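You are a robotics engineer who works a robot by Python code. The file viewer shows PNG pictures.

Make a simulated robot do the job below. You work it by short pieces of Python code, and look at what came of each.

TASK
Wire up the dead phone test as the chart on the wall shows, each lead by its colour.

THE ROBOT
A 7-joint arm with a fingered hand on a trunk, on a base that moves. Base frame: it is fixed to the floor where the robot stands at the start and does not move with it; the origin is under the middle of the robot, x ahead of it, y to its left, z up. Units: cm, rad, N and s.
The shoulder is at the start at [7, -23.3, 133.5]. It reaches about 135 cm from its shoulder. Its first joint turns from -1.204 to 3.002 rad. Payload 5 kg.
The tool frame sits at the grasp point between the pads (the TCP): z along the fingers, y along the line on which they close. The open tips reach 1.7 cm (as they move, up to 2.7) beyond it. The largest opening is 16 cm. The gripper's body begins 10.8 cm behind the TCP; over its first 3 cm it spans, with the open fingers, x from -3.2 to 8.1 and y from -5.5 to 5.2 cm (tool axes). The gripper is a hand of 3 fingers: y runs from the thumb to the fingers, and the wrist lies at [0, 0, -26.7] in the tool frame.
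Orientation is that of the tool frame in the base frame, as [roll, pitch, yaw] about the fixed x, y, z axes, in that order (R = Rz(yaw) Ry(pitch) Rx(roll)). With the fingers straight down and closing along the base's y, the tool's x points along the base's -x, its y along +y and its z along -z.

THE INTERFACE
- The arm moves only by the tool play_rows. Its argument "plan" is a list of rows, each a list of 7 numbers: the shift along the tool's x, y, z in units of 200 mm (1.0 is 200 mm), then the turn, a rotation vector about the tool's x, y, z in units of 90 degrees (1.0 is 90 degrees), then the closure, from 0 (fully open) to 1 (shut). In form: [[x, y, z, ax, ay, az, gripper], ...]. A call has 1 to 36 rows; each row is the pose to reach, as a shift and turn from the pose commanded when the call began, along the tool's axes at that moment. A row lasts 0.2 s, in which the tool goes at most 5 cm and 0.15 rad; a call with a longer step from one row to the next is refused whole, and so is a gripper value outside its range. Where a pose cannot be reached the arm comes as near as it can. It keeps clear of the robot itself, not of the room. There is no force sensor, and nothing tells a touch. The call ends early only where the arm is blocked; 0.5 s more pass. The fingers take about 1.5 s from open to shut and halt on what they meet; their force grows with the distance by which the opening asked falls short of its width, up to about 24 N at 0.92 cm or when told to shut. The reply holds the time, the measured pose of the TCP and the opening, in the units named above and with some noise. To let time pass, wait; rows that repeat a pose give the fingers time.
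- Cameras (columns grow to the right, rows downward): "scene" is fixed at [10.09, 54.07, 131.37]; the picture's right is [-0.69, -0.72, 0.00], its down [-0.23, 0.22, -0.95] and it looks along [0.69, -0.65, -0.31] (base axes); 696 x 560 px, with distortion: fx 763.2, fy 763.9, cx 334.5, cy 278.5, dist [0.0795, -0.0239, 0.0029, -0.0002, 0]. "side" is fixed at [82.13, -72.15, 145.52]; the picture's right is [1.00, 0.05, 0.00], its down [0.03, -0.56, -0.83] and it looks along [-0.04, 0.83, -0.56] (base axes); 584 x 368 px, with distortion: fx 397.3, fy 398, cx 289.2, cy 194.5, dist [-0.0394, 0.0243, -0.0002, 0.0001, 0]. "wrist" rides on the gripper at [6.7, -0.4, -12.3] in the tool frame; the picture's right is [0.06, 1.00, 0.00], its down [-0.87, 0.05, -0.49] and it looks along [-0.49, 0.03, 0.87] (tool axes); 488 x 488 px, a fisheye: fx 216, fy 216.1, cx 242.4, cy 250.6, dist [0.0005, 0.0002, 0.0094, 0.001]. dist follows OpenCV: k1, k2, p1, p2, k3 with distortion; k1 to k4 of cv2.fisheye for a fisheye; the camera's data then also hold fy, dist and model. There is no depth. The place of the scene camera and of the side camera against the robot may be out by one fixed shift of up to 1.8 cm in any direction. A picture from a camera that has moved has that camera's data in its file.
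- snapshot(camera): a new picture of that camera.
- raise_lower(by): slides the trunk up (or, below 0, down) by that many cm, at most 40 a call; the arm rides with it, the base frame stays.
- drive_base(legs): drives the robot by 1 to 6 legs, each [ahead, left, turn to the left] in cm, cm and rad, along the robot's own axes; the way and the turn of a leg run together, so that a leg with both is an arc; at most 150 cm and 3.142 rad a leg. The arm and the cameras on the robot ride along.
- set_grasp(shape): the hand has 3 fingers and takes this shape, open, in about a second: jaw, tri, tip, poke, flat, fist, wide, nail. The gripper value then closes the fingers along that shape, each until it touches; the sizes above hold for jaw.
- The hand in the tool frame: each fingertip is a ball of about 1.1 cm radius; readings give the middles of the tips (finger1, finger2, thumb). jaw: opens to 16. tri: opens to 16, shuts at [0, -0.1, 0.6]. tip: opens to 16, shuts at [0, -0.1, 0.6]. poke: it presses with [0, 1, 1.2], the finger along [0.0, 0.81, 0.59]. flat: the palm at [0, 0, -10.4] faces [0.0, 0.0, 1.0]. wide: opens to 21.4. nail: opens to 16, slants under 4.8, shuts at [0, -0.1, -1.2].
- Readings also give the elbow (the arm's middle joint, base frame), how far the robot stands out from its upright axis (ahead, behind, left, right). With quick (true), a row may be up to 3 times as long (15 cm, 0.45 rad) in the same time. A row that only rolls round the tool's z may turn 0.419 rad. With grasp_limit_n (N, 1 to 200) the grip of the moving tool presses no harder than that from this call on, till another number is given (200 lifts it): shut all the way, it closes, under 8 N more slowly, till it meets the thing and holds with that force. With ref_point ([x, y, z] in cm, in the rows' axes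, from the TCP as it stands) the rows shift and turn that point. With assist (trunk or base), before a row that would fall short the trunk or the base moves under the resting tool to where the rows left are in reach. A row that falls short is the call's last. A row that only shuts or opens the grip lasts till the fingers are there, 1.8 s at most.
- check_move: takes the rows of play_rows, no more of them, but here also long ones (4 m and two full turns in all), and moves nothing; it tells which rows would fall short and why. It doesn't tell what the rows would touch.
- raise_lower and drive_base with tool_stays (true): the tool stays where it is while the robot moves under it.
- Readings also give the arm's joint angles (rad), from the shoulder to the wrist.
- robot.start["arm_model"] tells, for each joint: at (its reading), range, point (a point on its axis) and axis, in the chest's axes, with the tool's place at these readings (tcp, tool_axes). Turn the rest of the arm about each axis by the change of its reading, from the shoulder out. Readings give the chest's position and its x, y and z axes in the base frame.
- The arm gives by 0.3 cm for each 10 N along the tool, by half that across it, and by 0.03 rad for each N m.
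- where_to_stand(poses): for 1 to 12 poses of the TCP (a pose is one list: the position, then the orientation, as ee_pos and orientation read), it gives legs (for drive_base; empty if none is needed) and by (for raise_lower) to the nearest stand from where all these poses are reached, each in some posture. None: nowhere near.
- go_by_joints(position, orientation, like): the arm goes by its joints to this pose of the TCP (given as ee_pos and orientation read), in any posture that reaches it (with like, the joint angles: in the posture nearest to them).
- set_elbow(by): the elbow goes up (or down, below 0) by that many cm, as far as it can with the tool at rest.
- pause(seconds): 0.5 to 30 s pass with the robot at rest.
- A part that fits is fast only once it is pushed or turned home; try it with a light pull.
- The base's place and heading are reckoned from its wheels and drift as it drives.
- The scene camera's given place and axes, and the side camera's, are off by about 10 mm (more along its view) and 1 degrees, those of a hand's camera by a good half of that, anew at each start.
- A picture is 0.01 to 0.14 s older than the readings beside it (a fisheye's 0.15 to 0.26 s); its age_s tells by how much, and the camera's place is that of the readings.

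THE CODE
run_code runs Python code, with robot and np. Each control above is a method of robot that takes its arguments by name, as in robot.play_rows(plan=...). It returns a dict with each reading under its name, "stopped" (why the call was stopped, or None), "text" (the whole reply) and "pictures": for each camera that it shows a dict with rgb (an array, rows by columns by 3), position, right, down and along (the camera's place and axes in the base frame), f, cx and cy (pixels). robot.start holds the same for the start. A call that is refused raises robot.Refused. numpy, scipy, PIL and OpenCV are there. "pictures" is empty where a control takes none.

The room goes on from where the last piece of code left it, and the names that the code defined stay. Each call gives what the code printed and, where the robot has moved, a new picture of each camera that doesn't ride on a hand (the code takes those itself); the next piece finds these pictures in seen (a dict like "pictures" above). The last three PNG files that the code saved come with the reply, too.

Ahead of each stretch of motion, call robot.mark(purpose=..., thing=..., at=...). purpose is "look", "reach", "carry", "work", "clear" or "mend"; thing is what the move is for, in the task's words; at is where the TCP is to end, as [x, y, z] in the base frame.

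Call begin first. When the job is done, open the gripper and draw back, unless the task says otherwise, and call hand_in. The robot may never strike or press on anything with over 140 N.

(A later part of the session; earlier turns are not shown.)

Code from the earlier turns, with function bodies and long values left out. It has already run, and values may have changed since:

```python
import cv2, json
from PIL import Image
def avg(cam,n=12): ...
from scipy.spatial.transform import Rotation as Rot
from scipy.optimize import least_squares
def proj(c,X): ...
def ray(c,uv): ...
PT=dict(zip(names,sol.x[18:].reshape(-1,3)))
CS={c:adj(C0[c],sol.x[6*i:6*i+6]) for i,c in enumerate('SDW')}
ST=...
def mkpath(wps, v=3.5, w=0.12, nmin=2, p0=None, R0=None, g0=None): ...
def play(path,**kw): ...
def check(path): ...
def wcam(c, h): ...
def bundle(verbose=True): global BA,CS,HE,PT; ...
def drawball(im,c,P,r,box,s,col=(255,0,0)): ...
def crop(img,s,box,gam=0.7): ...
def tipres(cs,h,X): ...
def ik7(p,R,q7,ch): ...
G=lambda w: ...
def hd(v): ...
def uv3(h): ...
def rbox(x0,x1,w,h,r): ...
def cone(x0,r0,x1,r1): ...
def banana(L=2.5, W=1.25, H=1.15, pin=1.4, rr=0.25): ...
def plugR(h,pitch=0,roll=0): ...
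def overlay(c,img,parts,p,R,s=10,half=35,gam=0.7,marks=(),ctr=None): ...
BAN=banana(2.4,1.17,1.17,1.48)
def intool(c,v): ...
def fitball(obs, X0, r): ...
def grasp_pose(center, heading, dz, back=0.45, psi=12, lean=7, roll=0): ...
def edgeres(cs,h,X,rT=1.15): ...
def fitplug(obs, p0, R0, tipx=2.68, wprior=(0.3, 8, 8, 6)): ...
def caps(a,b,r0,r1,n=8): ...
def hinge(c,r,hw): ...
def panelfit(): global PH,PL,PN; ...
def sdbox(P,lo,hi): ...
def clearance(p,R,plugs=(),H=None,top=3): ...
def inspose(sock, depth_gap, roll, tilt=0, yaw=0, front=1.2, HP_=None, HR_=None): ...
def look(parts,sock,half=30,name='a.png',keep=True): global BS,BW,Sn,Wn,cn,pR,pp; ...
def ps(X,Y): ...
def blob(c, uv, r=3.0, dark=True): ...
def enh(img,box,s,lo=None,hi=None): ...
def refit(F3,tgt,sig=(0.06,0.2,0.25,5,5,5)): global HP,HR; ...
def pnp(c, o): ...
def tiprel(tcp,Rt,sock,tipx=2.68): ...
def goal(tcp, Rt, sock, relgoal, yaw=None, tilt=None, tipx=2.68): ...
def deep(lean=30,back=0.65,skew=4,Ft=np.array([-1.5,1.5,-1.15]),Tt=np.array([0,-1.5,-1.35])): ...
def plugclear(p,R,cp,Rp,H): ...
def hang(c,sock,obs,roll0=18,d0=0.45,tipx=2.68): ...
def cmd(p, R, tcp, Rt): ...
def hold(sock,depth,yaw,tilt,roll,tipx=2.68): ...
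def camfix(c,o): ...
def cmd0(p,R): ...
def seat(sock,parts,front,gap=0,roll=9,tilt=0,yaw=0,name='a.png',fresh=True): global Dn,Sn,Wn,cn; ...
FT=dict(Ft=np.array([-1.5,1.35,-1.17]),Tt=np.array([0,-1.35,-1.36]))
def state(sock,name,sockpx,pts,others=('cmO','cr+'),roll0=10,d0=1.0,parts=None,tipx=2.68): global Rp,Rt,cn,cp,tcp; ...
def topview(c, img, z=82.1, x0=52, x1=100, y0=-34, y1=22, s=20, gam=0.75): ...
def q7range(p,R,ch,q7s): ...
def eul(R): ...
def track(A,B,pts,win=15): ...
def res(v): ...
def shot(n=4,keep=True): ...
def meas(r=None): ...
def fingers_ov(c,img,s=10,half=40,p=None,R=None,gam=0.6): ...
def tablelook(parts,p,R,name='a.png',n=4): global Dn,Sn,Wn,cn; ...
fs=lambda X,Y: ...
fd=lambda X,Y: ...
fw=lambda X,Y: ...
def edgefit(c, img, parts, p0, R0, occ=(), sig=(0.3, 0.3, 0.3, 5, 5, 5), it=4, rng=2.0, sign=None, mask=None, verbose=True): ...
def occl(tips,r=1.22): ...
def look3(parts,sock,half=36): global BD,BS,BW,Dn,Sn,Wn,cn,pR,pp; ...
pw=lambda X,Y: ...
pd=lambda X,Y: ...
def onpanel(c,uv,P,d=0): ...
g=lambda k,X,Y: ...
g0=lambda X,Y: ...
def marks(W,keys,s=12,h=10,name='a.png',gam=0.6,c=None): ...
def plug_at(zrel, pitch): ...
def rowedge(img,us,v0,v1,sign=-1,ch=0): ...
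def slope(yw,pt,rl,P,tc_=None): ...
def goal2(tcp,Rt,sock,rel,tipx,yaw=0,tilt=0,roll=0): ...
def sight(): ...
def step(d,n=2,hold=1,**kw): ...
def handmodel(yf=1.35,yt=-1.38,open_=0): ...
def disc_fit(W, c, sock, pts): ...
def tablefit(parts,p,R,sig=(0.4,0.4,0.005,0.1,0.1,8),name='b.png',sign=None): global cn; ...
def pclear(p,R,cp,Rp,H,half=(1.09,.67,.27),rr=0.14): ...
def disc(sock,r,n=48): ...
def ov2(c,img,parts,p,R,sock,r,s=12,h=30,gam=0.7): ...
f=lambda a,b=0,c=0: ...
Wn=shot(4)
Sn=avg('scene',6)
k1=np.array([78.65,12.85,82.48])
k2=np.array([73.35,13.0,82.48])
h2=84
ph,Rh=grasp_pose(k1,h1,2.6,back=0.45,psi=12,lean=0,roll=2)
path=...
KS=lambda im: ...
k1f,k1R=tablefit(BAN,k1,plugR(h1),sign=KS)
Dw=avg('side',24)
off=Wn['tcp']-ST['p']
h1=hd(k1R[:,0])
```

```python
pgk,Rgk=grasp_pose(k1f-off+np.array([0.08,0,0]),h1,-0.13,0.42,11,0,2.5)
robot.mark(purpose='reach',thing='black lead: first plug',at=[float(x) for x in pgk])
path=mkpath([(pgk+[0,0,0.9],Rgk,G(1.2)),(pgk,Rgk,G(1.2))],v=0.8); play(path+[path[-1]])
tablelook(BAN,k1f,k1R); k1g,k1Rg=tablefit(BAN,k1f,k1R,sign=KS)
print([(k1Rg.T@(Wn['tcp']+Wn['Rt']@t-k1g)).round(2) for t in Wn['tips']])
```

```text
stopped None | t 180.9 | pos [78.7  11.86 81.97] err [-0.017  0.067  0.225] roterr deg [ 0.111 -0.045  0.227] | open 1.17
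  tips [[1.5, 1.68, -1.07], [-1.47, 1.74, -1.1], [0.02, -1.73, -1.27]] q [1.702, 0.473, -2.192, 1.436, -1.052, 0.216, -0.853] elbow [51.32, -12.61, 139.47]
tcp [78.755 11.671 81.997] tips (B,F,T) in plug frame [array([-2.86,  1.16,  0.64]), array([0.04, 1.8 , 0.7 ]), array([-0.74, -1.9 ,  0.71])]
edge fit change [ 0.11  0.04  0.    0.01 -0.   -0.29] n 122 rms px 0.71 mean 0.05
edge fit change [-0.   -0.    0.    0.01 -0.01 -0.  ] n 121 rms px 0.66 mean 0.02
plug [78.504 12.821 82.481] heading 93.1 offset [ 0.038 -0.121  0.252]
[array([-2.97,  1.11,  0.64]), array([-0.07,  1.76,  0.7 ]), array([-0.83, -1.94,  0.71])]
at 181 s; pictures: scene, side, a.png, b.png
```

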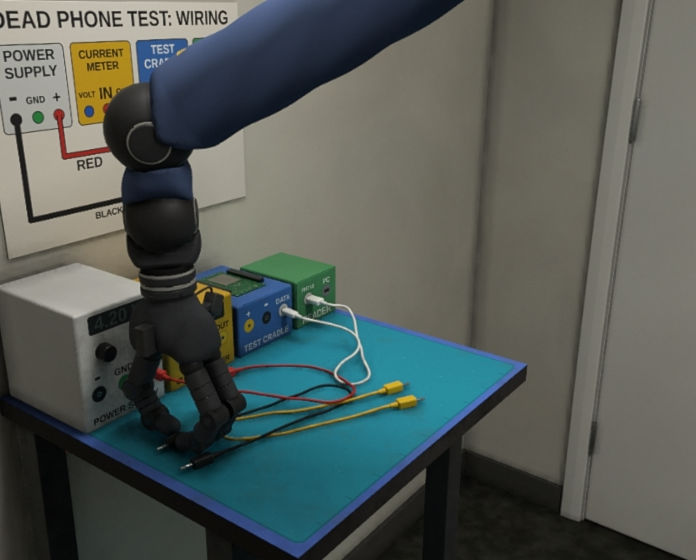

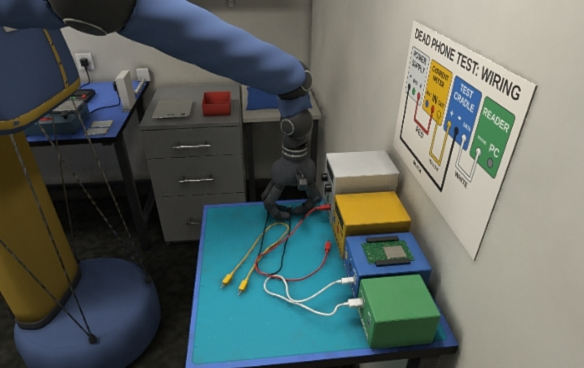

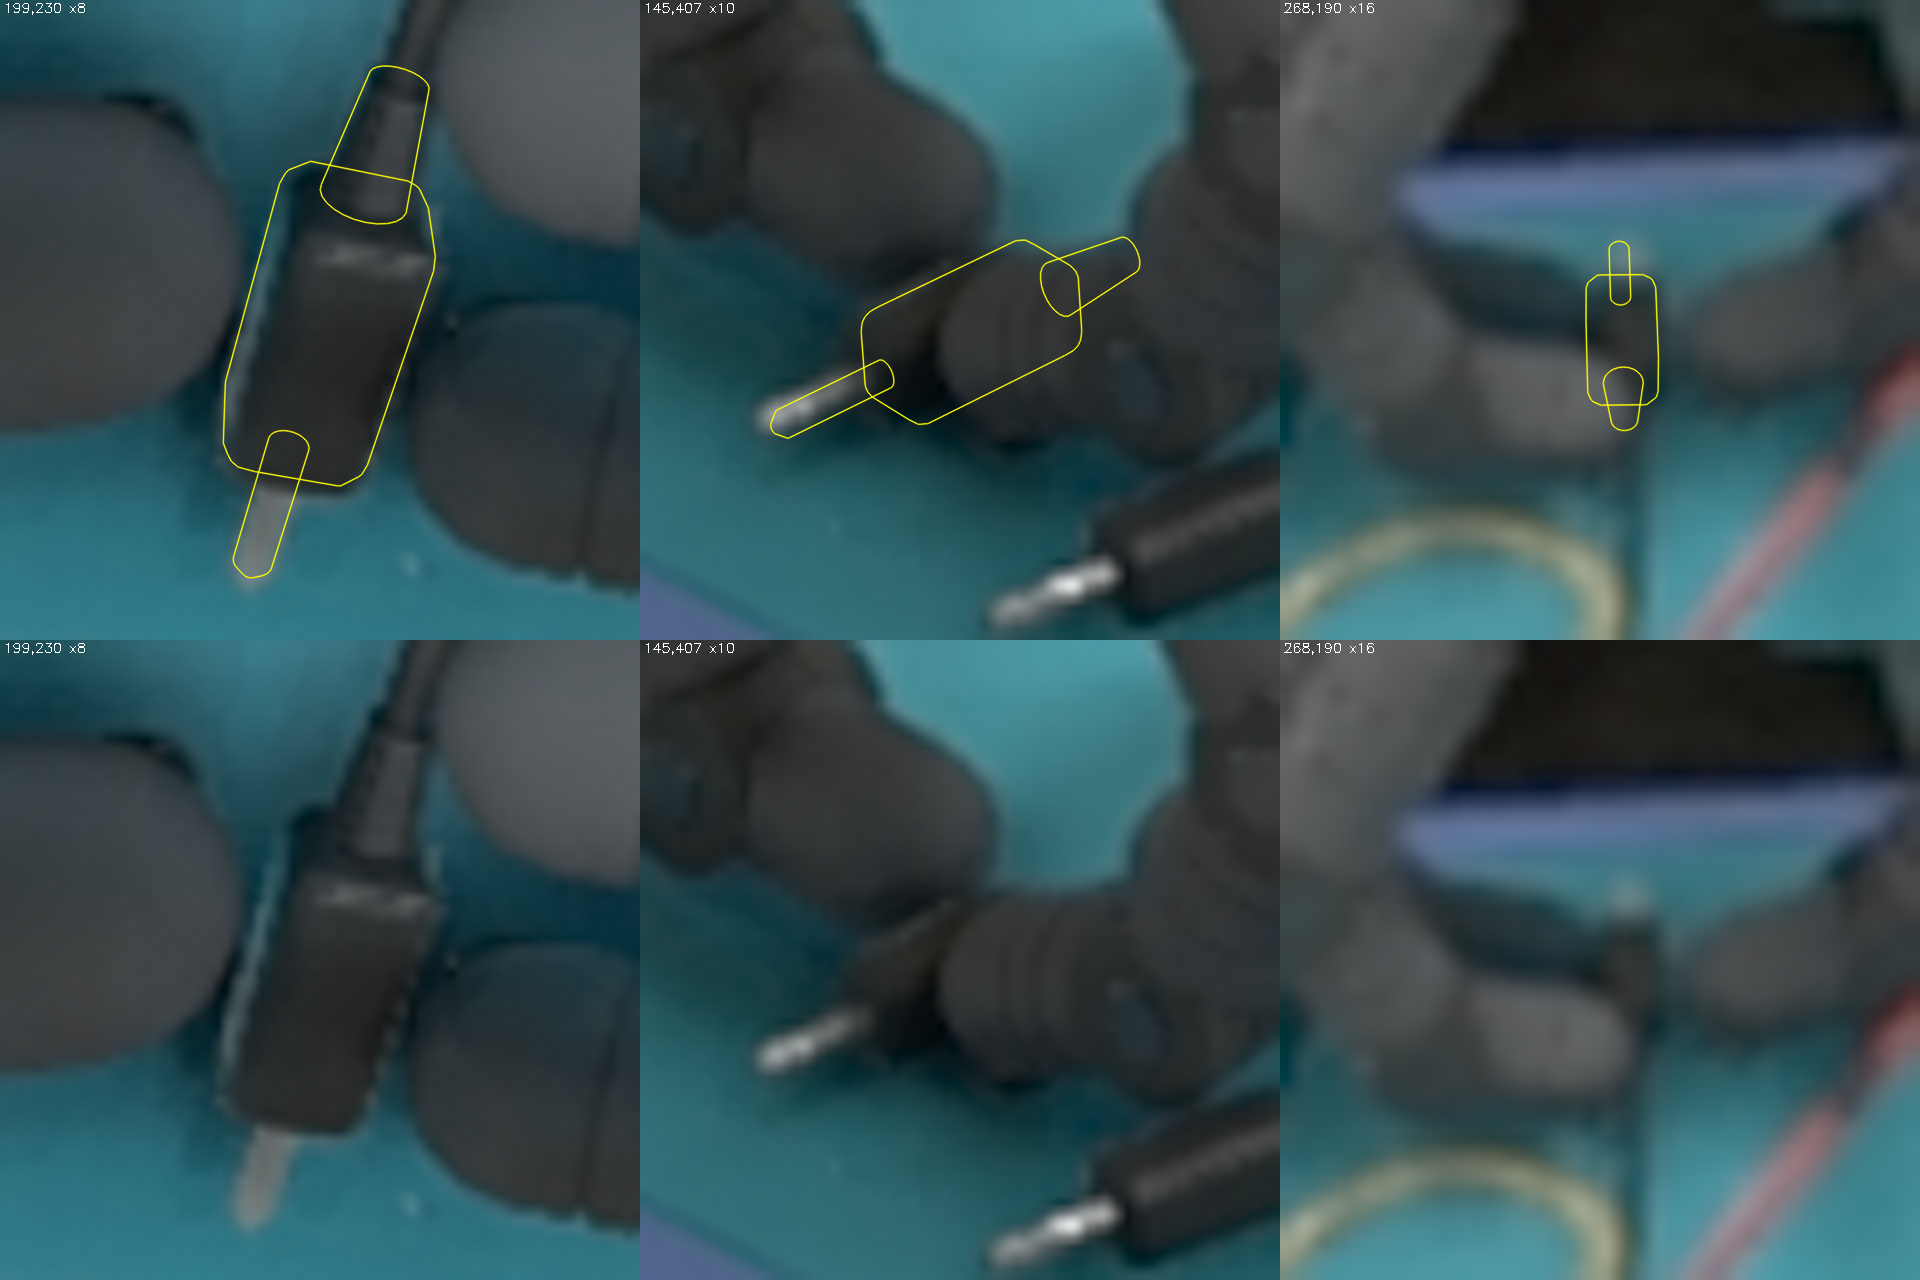

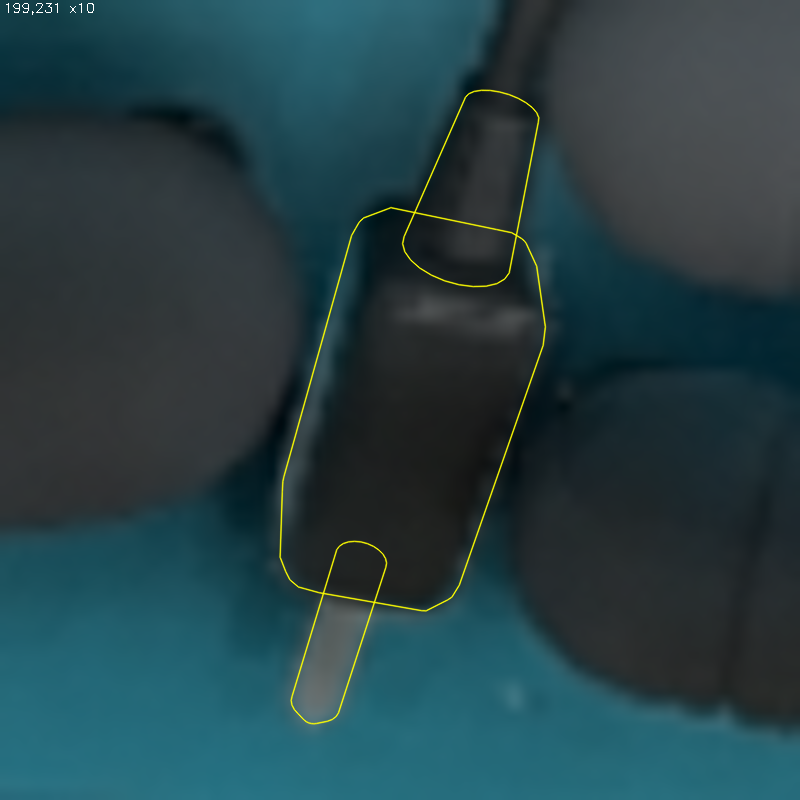

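```python
robot.mark(purpose='carry',thing='black lead: first plug to the cradle minus socket',at=[88.6,-12.3,86.0])
p0=ST['p'].copy(); R0=ST['R']
play([(p0,R0,G(w)) for w in(0.85,0.5,0.2,0.05)],grasp_limit_n=16)
Wg=shot(2); print(Wg['tips'])
play([(p0+np.array([-0.15*z,0,z]),R0,G(0.05)) for z in(0.3,0.9,1.6,2.2,2.2)])
HP=np.array([-1.15,0.05,-0.55]); HR=np.diag([-1.,1,-1])@plugR(-8)
Wn=shot(5); Sn=avg('scene',5); Dn=avg('side',6); cn=wcam(Wn,HE)
pp=Wn['tcp']+Wn['Rt']@HP; pR=Wn['Rt']@HR
Image.fromarray(np.hstack([overlay(cn,Wn['f32'],BAN,pp,pR,10,40,0.6),overlay(CS['S'],Sn['f32'],BAN,pp,pR,12.5,32,0.6) if False else overlay(CS['S'],Sn['f32'],BAN,pp,pR,10,40,0.6)])).save('a.png'); print(Wn['tips'])
```

```text
stopped None | t 182.3 | pos [78.7  11.85 81.94] err [-0.017  0.057  0.195] roterr deg [ 0.125 -0.1    0.169] | open 0.5
  tips [[1.58, 1.19, -1.36], [-1.47, 1.4, -1.18], [0.0, -1.35, -1.34]] q [1.702, 0.473, -2.192, 1.438, -1.051, 0.215, -0.853] elbow [51.61, -12.8, 139.16]
[[ 1.58  1.19 -1.36]
 [-1.47  1.4  -1.18]
 [ 0.   -1.35 -1.34]]
stopped None | t 183.8 | pos [78.34 11.72 84.11] err [-0.047 -0.073  0.165] roterr deg [ 0.125 -0.1    0.169] | open 0.45
  tips [[1.58, 1.19, -1.36], [-1.47, 1.4, -1.18], [0.0, -1.35, -1.34]] q [1.726, 0.487, -2.182, 1.466, -1.072, 0.218, -0.845] elbow [50.97, -13.18, 140.8]
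[[ 1.58  1.19 -1.36]
 [-1.47  1.4  -1.18]
 [ 0.   -1.35 -1.34]]
at 185 s; pictures: scene, side, a.png
```

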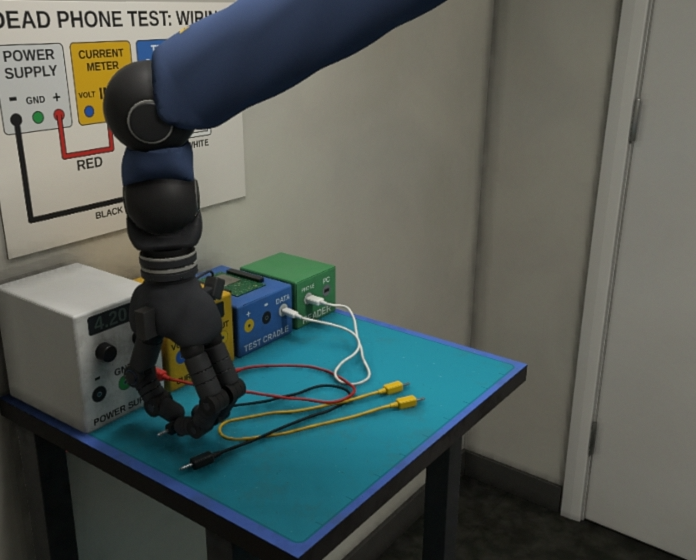

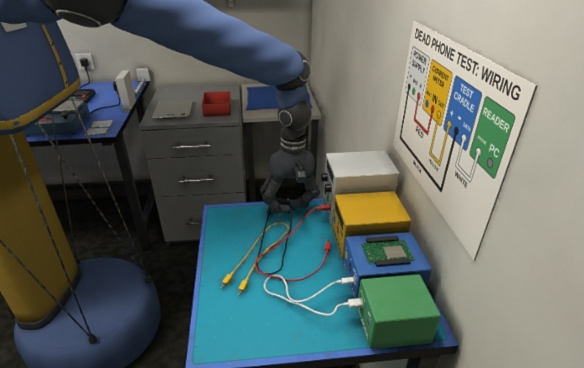

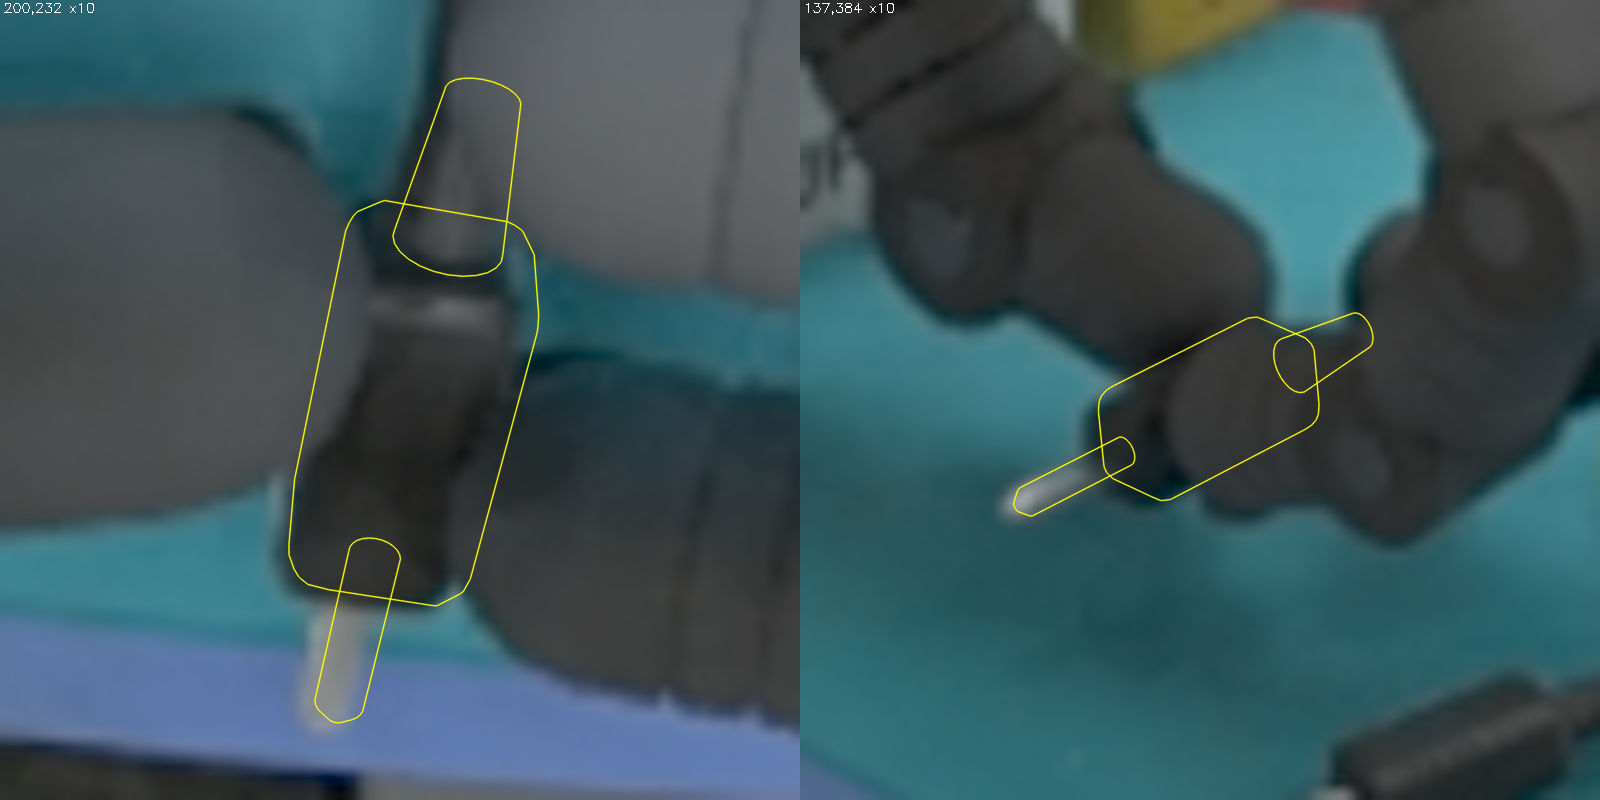

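```python
def inhand(obs,HP0,HR0,W,sig=(0.3,0.3,0.08,2,4,6)):
    pose=lambda v:(HP0+v[:3],HR0@Rot.from_rotvec(np.radians(v[3:])).as_matrix())
    def res(v):
        hp,hr=pose(v); return np.r_[np.concatenate([(proj(c,W['tcp']+W['Rt']@(hp+hr@np.array(x)))[0]-uv)/s for c,x,uv,s in obs]),v/np.array(sig)]
    s=least_squares(res,np.zeros(6)); hp,hr=pose(s.x); a=Rot.from_matrix(np.diag([-1.,1,-1])@hr).as_euler('ZYX',degrees=True)
    print('HP',hp,'yaw %.1f tilt %.1f roll %.1f'%(a[0],-a[1],a[2]),'res',s.fun[:-6].round(1)); return hp,hr
px=lambda o,s,X,Y:np.array(o)+(np.array([X,Y])+0.5)/s-0.5
HR0=np.diag([-1.,1,-1])@plugR(-8,0,-2.5)
HP,HR=inhand([(cn,(2.66,0,0.05),px((200,232),10,321,733),0.4),(cn,(1.12,0,0.51),px((200,232),10,355,608),0.6),(cn,(-1.12,0,0.51),px((200,232),10,432,310),0.7),(CS['S'],(2.66,0,0),px((137,384),10,204,510),1.0)],np.array([-1.15,0,-0.53]),HR0,Wn)
pp=Wn['tcp']+Wn['Rt']@HP; pR=Wn['Rt']@HR
Image.fromarray(np.hstack([overlay(cn,Wn['f32'],BAN,pp,pR,10,40,0.6),overlay(CS['S'],Sn['f32'],BAN,pp,pR,10,40,0.6)])).save('a.png')
sk=PT['cr-']; TIP=2.68
for roll in(-10,-15,-20,-25,-30,-35):
    print(roll,[clearance(*hold(sk,d,0,0,roll),plugs=('crD','rdP'),H=handmodel(open_=o),top=2) for d,o in((0.55,0),(0.55,0.6))])
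```

```text
HP [-1.269 -0.057 -0.513] yaw -8.1 tilt 1.4 roll -2.1 res [-0.3 -0.2  0.8 -0.1 -0.4  0.3 -0.  -0.5]
-10 [[(0.07, 'Tdist', 'plug crD'), (0.07, 'Tdist', 'relief crD')], [(0.03, 'Tdist', 'plug crD'), (0.05, 'Tdist', 'relief crD')]]
-15 [[(0.32, 'Tdist', 'plug crD'), (0.37, 'Tdist', 'relief crD')], [(0.28, 'Tdist', 'plug crD'), (0.34, 'Tdist', 'relief crD')]]
-20 [[(0.58, 'Tdist', 'plug crD'), (0.67, 'Tdist', 'relief crD')], [(0.54, 'Tdist', 'plug crD'), (0.62, 'Tdist', 'relief crD')]]
-25 [[(0.83, 'Tdist', 'plug crD'), (0.95, 'Tdist', 'relief crD')], [(0.8, 'Tdist', 'plug crD'), (0.91, 'Tdist', 'relief crD')]]
-30 [[(0.94, 'Fprox', 'cm'), (0.96, 'Fdist', 'cr')], [(0.95, 'Fprox', 'cm'), (1.04, 'Tdist', 'plug crD')]]
-35 [[(0.88, 'Fprox', 'cm'), (0.96, 'Fdist', 'cr')], [(0.88, 'Fprox', 'cm'), (1.05, 'Fdist', 'cr')]]
at 185 s; pictures: a.png
```

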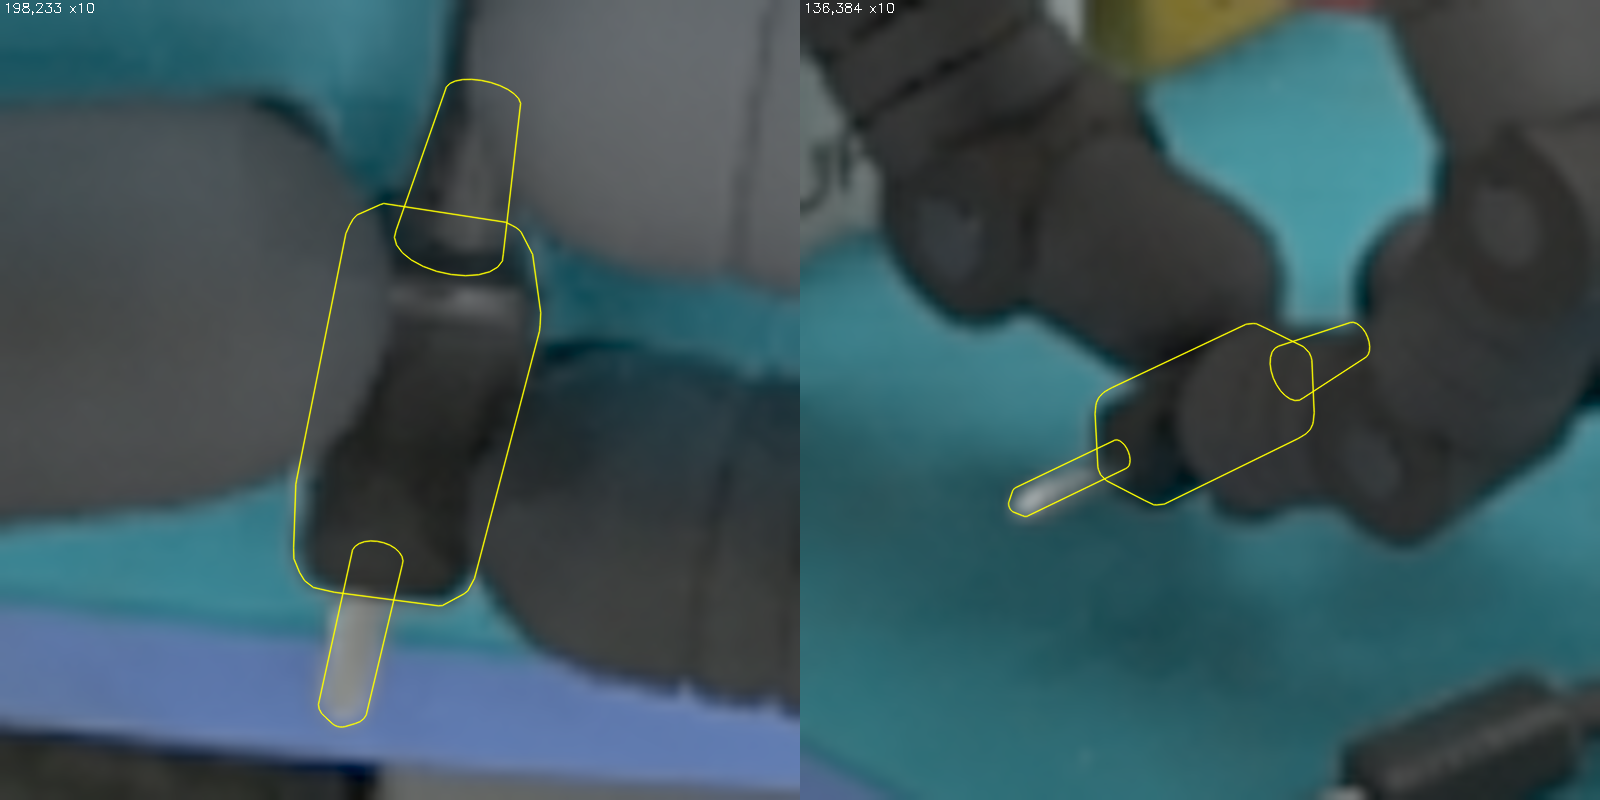

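```python
HP1,HR1=HP.copy(),HR.copy()
for lean in(10,15,22):
  HP,HR=deep(lean,0.78,16,**FT)
  for roll in(-20,-25,-30,-35):
    print(lean,roll,[clearance(*hold(sk,d,0,0,roll),plugs=('crD','rdP'),H=handmodel(1.6,-1.62,open_=o),top=2) for d,o in((0.5,0.45),(1.5,0))])
HP,HR=HP1,HR1
```

```text
10 -20 [[(-0.07, 'Tdist', 'relief crD'), (-0.06, 'Tdist', 'plug crD')], [(-0.22, 'Tdist', 'plug crD'), (-0.03, 'Tdist', 'relief crD')]]
10 -25 [[(0.17, 'Tdist', 'plug crD'), (0.21, 'Tdist', 'relief crD')], [(0.03, 'Tdist', 'plug crD'), (0.24, 'Tdist', 'relief crD')]]
10 -30 [[(0.39, 'Tdist', 'plug crD'), (0.47, 'Tdist', 'relief crD')], [(0.27, 'Tdist', 'plug crD'), (0.29, 'Tmid', 'cr')]]
10 -35 [[(0.62, 'Tdist', 'plug crD'), (0.72, 'Tdist', 'relief crD')], [(0.29, 'Tmid', 'cr'), (0.47, 'Fdist', 'cr')]]
15 -20 [[(0.01, 'Tdist', 'plug crD'), (0.01, 'Tdist', 'relief crD')], [(-0.16, 'Tdist', 'plug crD'), (0.04, 'Tdist', 'relief crD')]]
15 -25 [[(0.23, 'Tdist', 'plug crD'), (0.29, 'Tdist', 'relief crD')], [(0.08, 'Tdist', 'plug crD'), (0.29, 'Tmid', 'cr')]]
15 -30 [[(0.45, 'Tdist', 'plug crD'), (0.53, 'Tdist', 'relief crD')], [(0.29, 'Tmid', 'cr'), (0.33, 'Tdist', 'plug crD')]]
15 -35 [[(0.68, 'Tdist', 'plug crD'), (0.77, 'Bmid', 'table')], [(0.29, 'Tmid', 'cr'), (0.47, 'Fdist', 'cr')]]
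22 -20 [[(0.1, 'Tdist', 'plug crD'), (0.11, 'Tdist', 'relief crD')], [(-0.08, 'Tdist', 'plug crD'), (0.13, 'Tdist', 'relief crD')]]
22 -25 [[(0.31, 'Tdist', 'plug crD'), (0.37, 'Tdist', 'relief crD')], [(0.16, 'Tdist', 'plug crD'), (0.3, 'Tmid', 'cr')]]
22 -30 [[(0.5, 'Bmid', 'table'), (0.53, 'Tdist', 'plug crD')], [(0.3, 'Tmid', 'cr'), (0.4, 'Tdist', 'plug crD')]]
22 -35 [[(0.31, 'Bmid', 'table'), (0.44, 'Bdist', 'table')], [(0.3, 'Tmid', 'cr'), (0.47, 'Fdist', 'cr')]]
at 185 s; pictures: none, as the robot has not moved
```

```python
def pathclear(path,plugs,H=None):
    H=H or handmodel(); cl=[clearance(p,R,plugs=plugs,H={k:v for k,v in H.items()},top=12) for p,R,g in path]
    for i,c in enumerate(cl):
        c=[x for x in c if x[2]!='table'][:1]; print(i,path[i][0].round(1),c)
def plugpose(c,h,roll=0,tilt=0):
    R=plugR(h,tilt,roll)@HR.T; return np.array(c,float)-R@HP,R
ROLL=-29; g=ST['g']
pe,Re=hold(sk,-1.4,0,0,ROLL); pe=pe+np.array([-0.05,0.15,0.1])
wps=[plugpose([77.3,10.5,88.0],88,0)+(g,),plugpose([79.5,3.5,89.6],62,-6)+(g,),plugpose([83.5,-6.5,89.3],28,-18)+(g,),plugpose([86.6,-11.8,87.4],11,-27)+(g,),(pe,Re,g)]
path=mkpath(wps,v=2.2,w=0.115); check(path); pathclear(path,('ps+','crD','rdP'))
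```

```text
every row is in reach
fingertips at the last pose, as now bent (base frame): [[85.4, -11.7, 87.0], [88.2, -10.8, 86.6], [87.5, -13.5, 88.0]]
0 [78.2 11.5 84.6] [(1.44, 'Tprox', 'knR')]
1 [77.6 10.5 86.2] [(1.93, 'Tprox', 'knR')]
2 [77.4  9.3 87.5] [(2.42, 'Tprox', 'knR')]
3 [77.5  8.  88. ] [(2.61, 'Tprox', 'knR')]
4 [77.8  6.5 88.5] [(3.45, 'Tprox', 'knR')]
5 [78.2  5.  88.9] [(4.07, 'Tprox', 'ps')]
6 [78.7  3.4 89.1] [(4.35, 'Tprox', 'cm')]
7 [79.2  1.9 89.1] [(4.52, 'Tprox', 'cm')]
8 [79.6  0.3 89.1] [(4.69, 'Tprox', 'cm')]
9 [80.1 -1.2 89.1] [(4.88, 'Tprox', 'cm')]
10 [80.7 -2.8 89.1] [(5.08, 'Tprox', 'cm')]
11 [81.2 -4.3 89. ] [(5.52, 'Tprox', 'cm')]
12 [81.9 -5.9 88.9] [(6.03, 'Tmid', 'cr')]
13 [82.5 -7.4 88.9] [(5.98, 'Tmid', 'cr')]
14 [83.3 -9.2 88.6] [(5.55, 'Tmid', 'relief crD')]
15 [ 84.1 -11.   88. ] [(4.0, 'Tmid', 'relief crD')]
16 [ 85.1 -12.2  87.2] [(2.8, 'Tmid', 'relief crD')]
17 [ 86.4 -12.5  86.4] [(1.85, 'Tdist', 'relief crD')]
18 [ 87.  -12.5  86.1] [(1.38, 'Tdist', 'relief crD')]
at 185 s; pictures: scene, side
```

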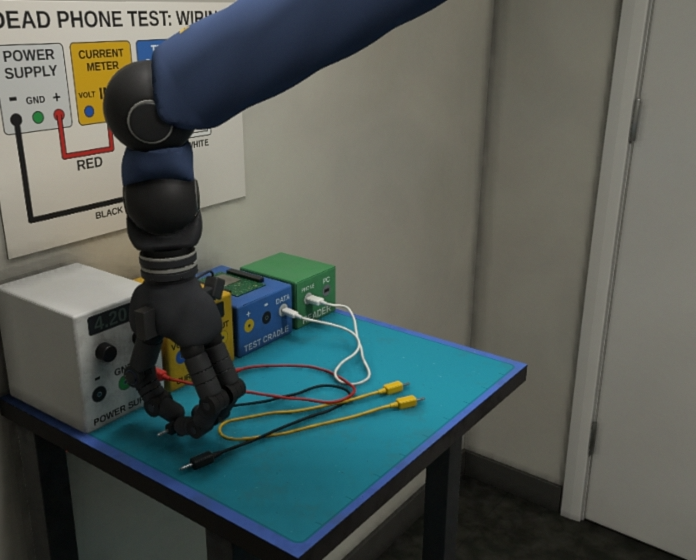

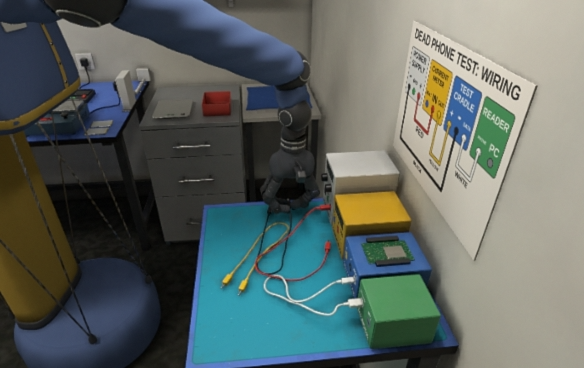

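```python
robot.mark(purpose='carry',thing='black lead: first plug to the cradle minus socket',at=[float(x) for x in pe])
play(path+[path[-1]])
look3(BAN,sk)
m=marks(Wn,['cmV','cmI','cmO','cr+','cr-','crD'],s=15,name='b.png'); print(Wn['tips'])
```

```text
stopped None | t 189.6 | pos [ 86.99 -12.55  86.29] err [-0.055 -0.023  0.229] roterr deg [ 0.044 -0.025 -0.129] | open 0.44
  tips [[1.58, 1.19, -1.36], [-1.47, 1.4, -1.18], [0.0, -1.35, -1.34]] q [1.679, 0.49, -2.201, 1.161, -1.332, -0.084, 0.405] elbow [50.83, -13.72, 137.68]
tcp [ 86.998 -12.693  86.308] boxes [198 261 270 333] [322 248 358 284]
[[ 1.58  1.19 -1.36]
 [-1.47  1.4  -1.18]
 [ 0.   -1.35 -1.34]]
at 190 s; pictures: scene, side, a.png, o.png, b.png
```

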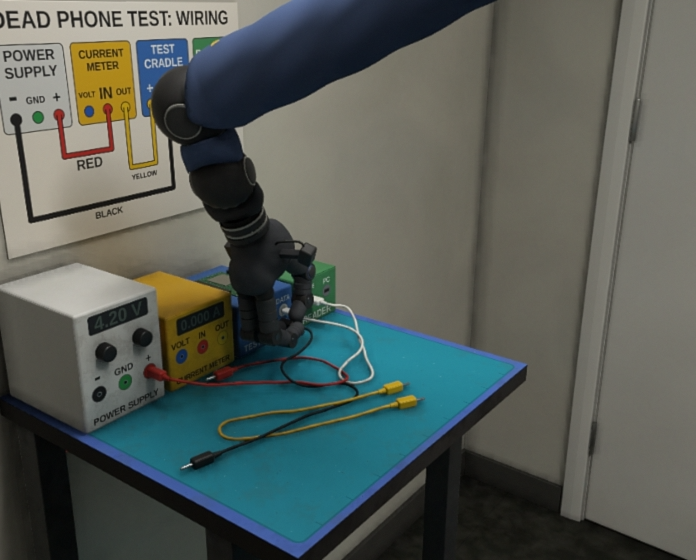

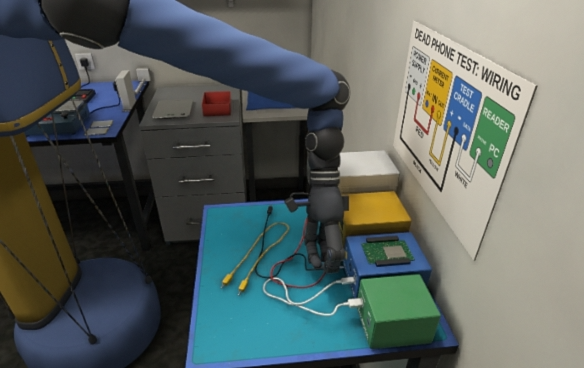

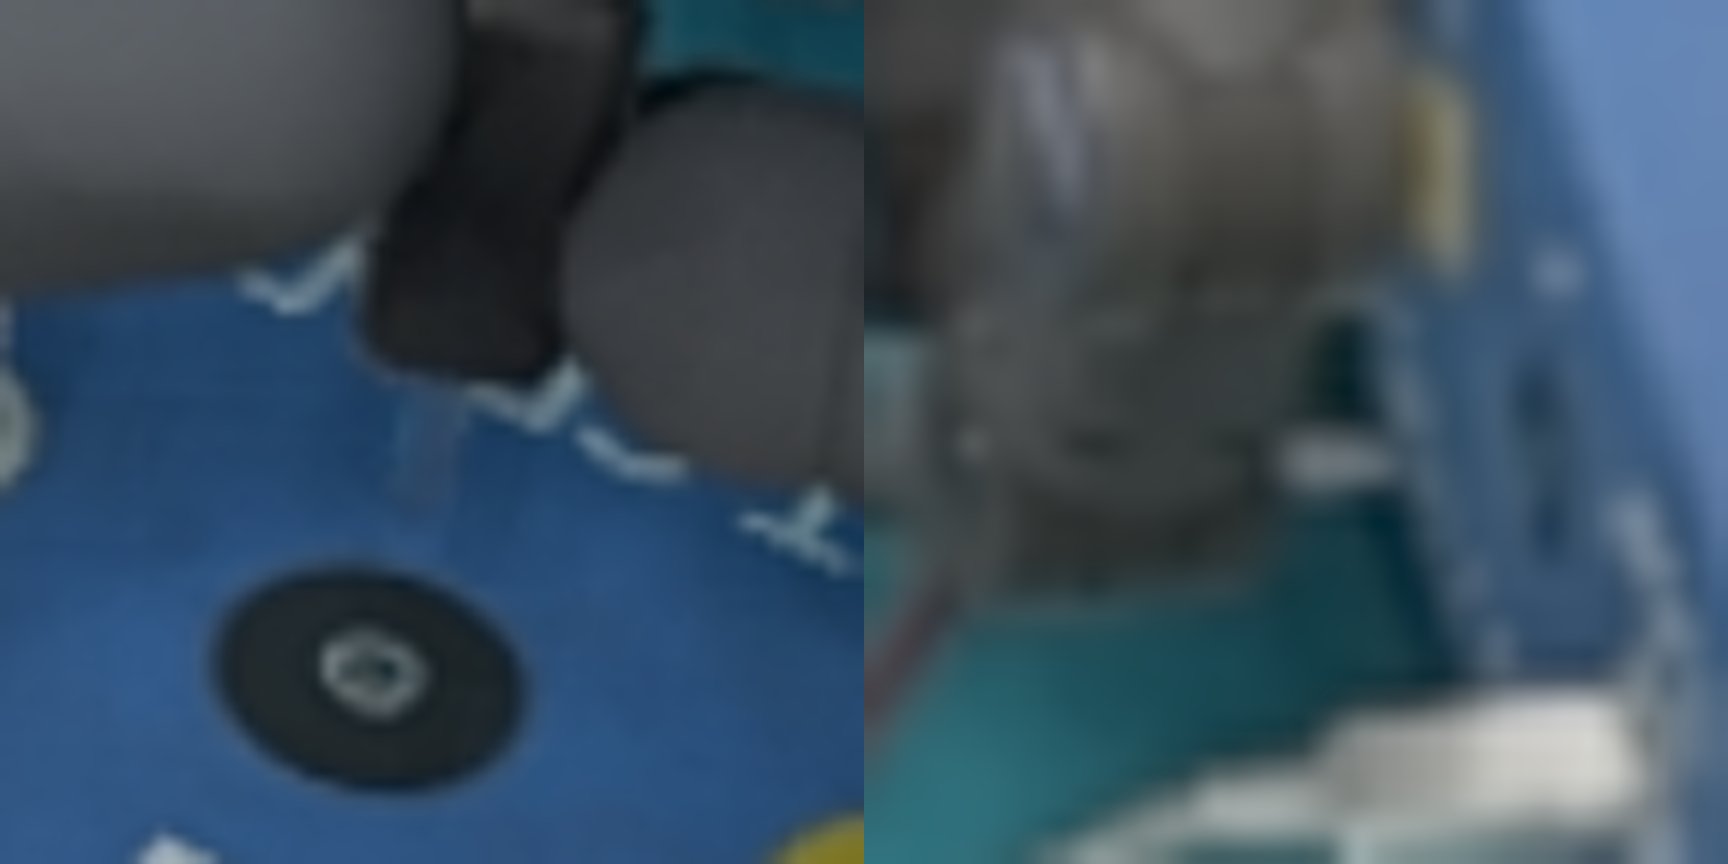

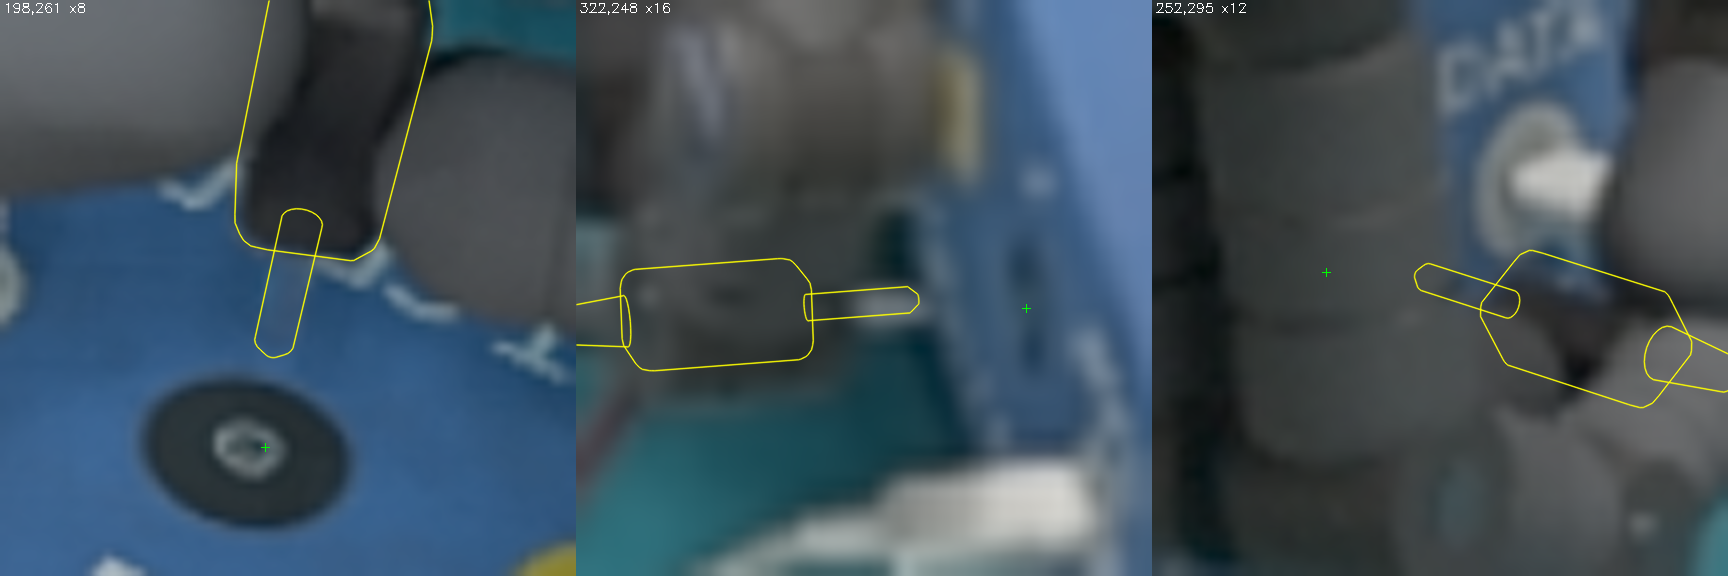

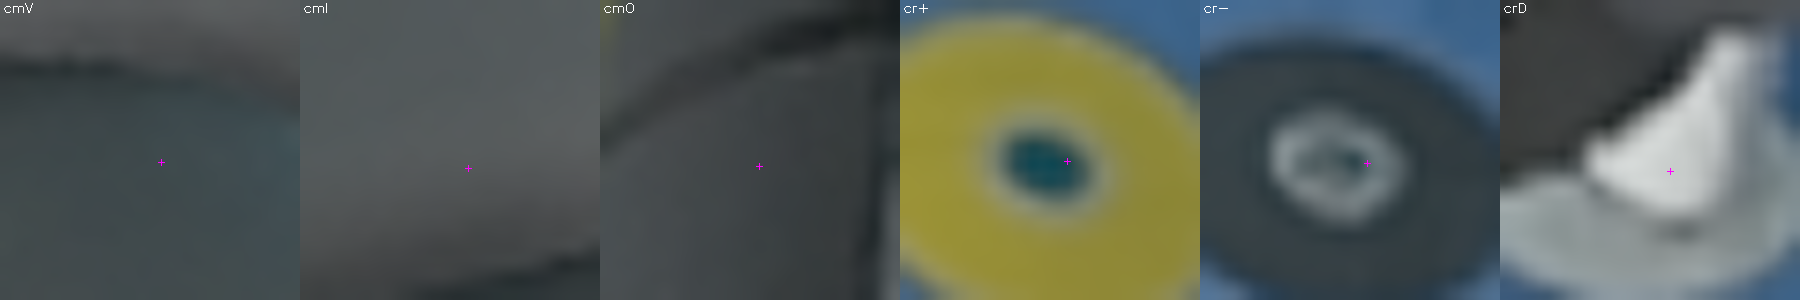

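```python
def chroma(W,box,s=12,k=0.7):
    F=W['f32'][...,0]-k*W['f32'][...,2]; c=F[box[1]:box[3],box[0]:box[2]]; lo,hi=np.percentile(c,[2,92]); c=np.clip((c-lo)/(hi-lo),0,1)*255
    return cv2.resize(np.dstack([c]*3).astype(np.float32),None,fx=s,fy=s,interpolation=cv2.INTER_CUBIC).clip(0,255).astype(np.uint8)
cn,tcp,Rt=camfix(Wn,{'cr+':m('cr+',1046,167),'cr-':pw(371,677)})
Image.fromarray(np.hstack([chroma(Wn,BW),overlay(cn,Wn['f32'],BAN,tcp+Rt@HP,Rt@HR,12,36,0.6,marks=[sk],ctr=(tcp+Rt@HP+sk)/2)])).save('a.png')
tiprel(tcp,Rt,sk); print(sight())
print('tip px',(proj(cn,tcp+Rt@(HP+HR@[2.66,0,0.05]))[0]-BW[:2]+0.5)*12-0.5,'side',(proj(CS['D'],tcp+Rt@(HP+HR@[2.66,0,0]))[0]-BD[:2]+0.5)*24+864,(proj(CS['D'],sk)[0]-BD[:2]+0.5)*24+864)
```

```text
shift [-0.024  0.087 -0.107] res [-1.   0.5  1.4 -0.6]
tip rel (in,left,up) [-1.507  0.076  0.237] yaw -0.2 tilt -0.0
[ 0.673 -0.259 -0.693]
tip px [407.937 530.969] side [1369.783 1314.714] [1539.898 1326.853]
at 190 s; pictures: a.png
```

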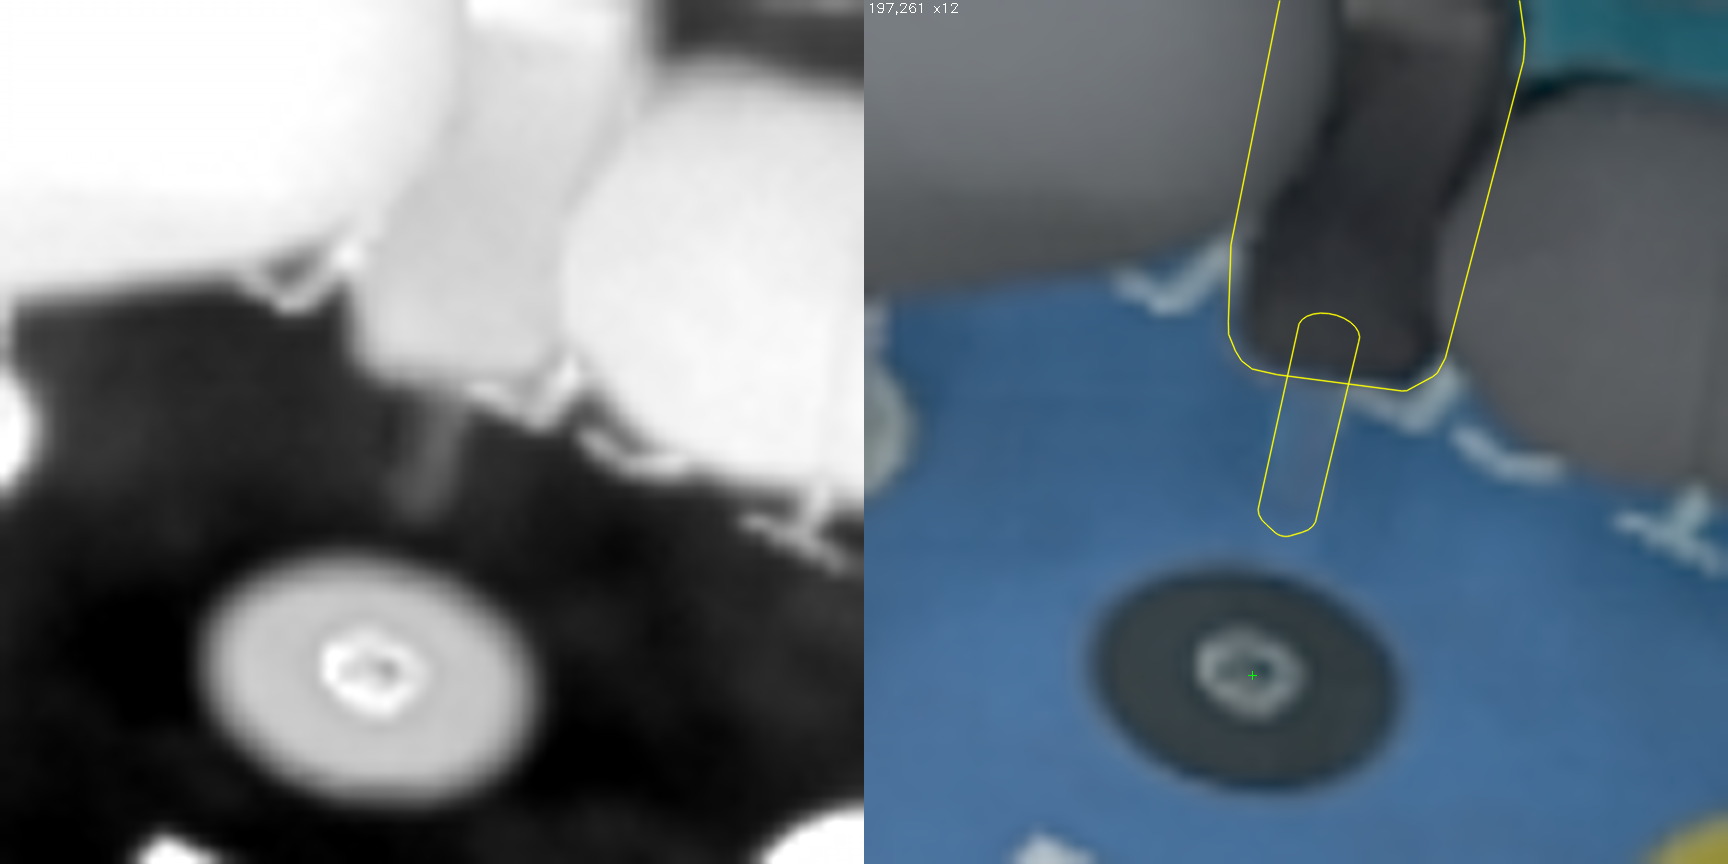

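```python
def settip(uv,along=0.0,pt=(2.66,0,0.05)):
    # shifts the plug in the hand so that its tip lies on the ray through uv
    global HP
    t=tcp+Rt@(HP+HR@np.array(pt)); d=ray(cn,uv); t2=cn['position']+d*((t-cn['position'])@d+along); HP=HP+Rt.T@(t2-t); print('HP',HP)
settip(pw(412,521),0.12); tiprel(tcp,Rt,sk); s_=sight()
rel=-s_/s_[0]*0.5; pq,Rq=goal2(tcp,Rt,sk,rel,2.68,0,0,ROLL)
robot.mark(purpose='work',thing='black lead: plug into the cradle minus socket',at=[float(x) for x in hold(sk,0.5,0,0,ROLL)[0]])
pq=pq+PN*0.15+[0,0,0.1]
path=mkpath([(pq,Rq,ST['g'])],v=0.5); play(path+[path[-1]])
look3(BAN,sk); m=marks(Wn,['cr+','cr-'],s=15,name='b.png')
Image.fromarray(np.hstack([crop(Wn['f32'],12,BW,0.6),crop(Dn['f32'],24,BD,0.7)])).save('a.png')
```

```text
HP [-1.311 -0.037 -0.386]
tip rel (in,left,up) [-1.472  0.04   0.111] yaw -0.2 tilt -0.0
stopped None | t 190.7 | pos [ 88.07 -12.22  86.61] err [-0.065 -0.001  0.043] roterr deg [0.025 0.012 0.127] | open 0.44
  tips [[1.58, 1.19, -1.36], [-1.48, 1.34, -1.12], [0.0, -1.35, -1.34]] q [1.679, 0.475, -2.199, 1.129, -1.332, -0.075, 0.38] elbow [51.41, -12.74, 137.85]
tcp [ 88.199 -12.297  86.68 ] boxes [199 251 271 323] [324 247 360 283]
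at 191 s; pictures: scene, side, o.png, b.png, a.png
```

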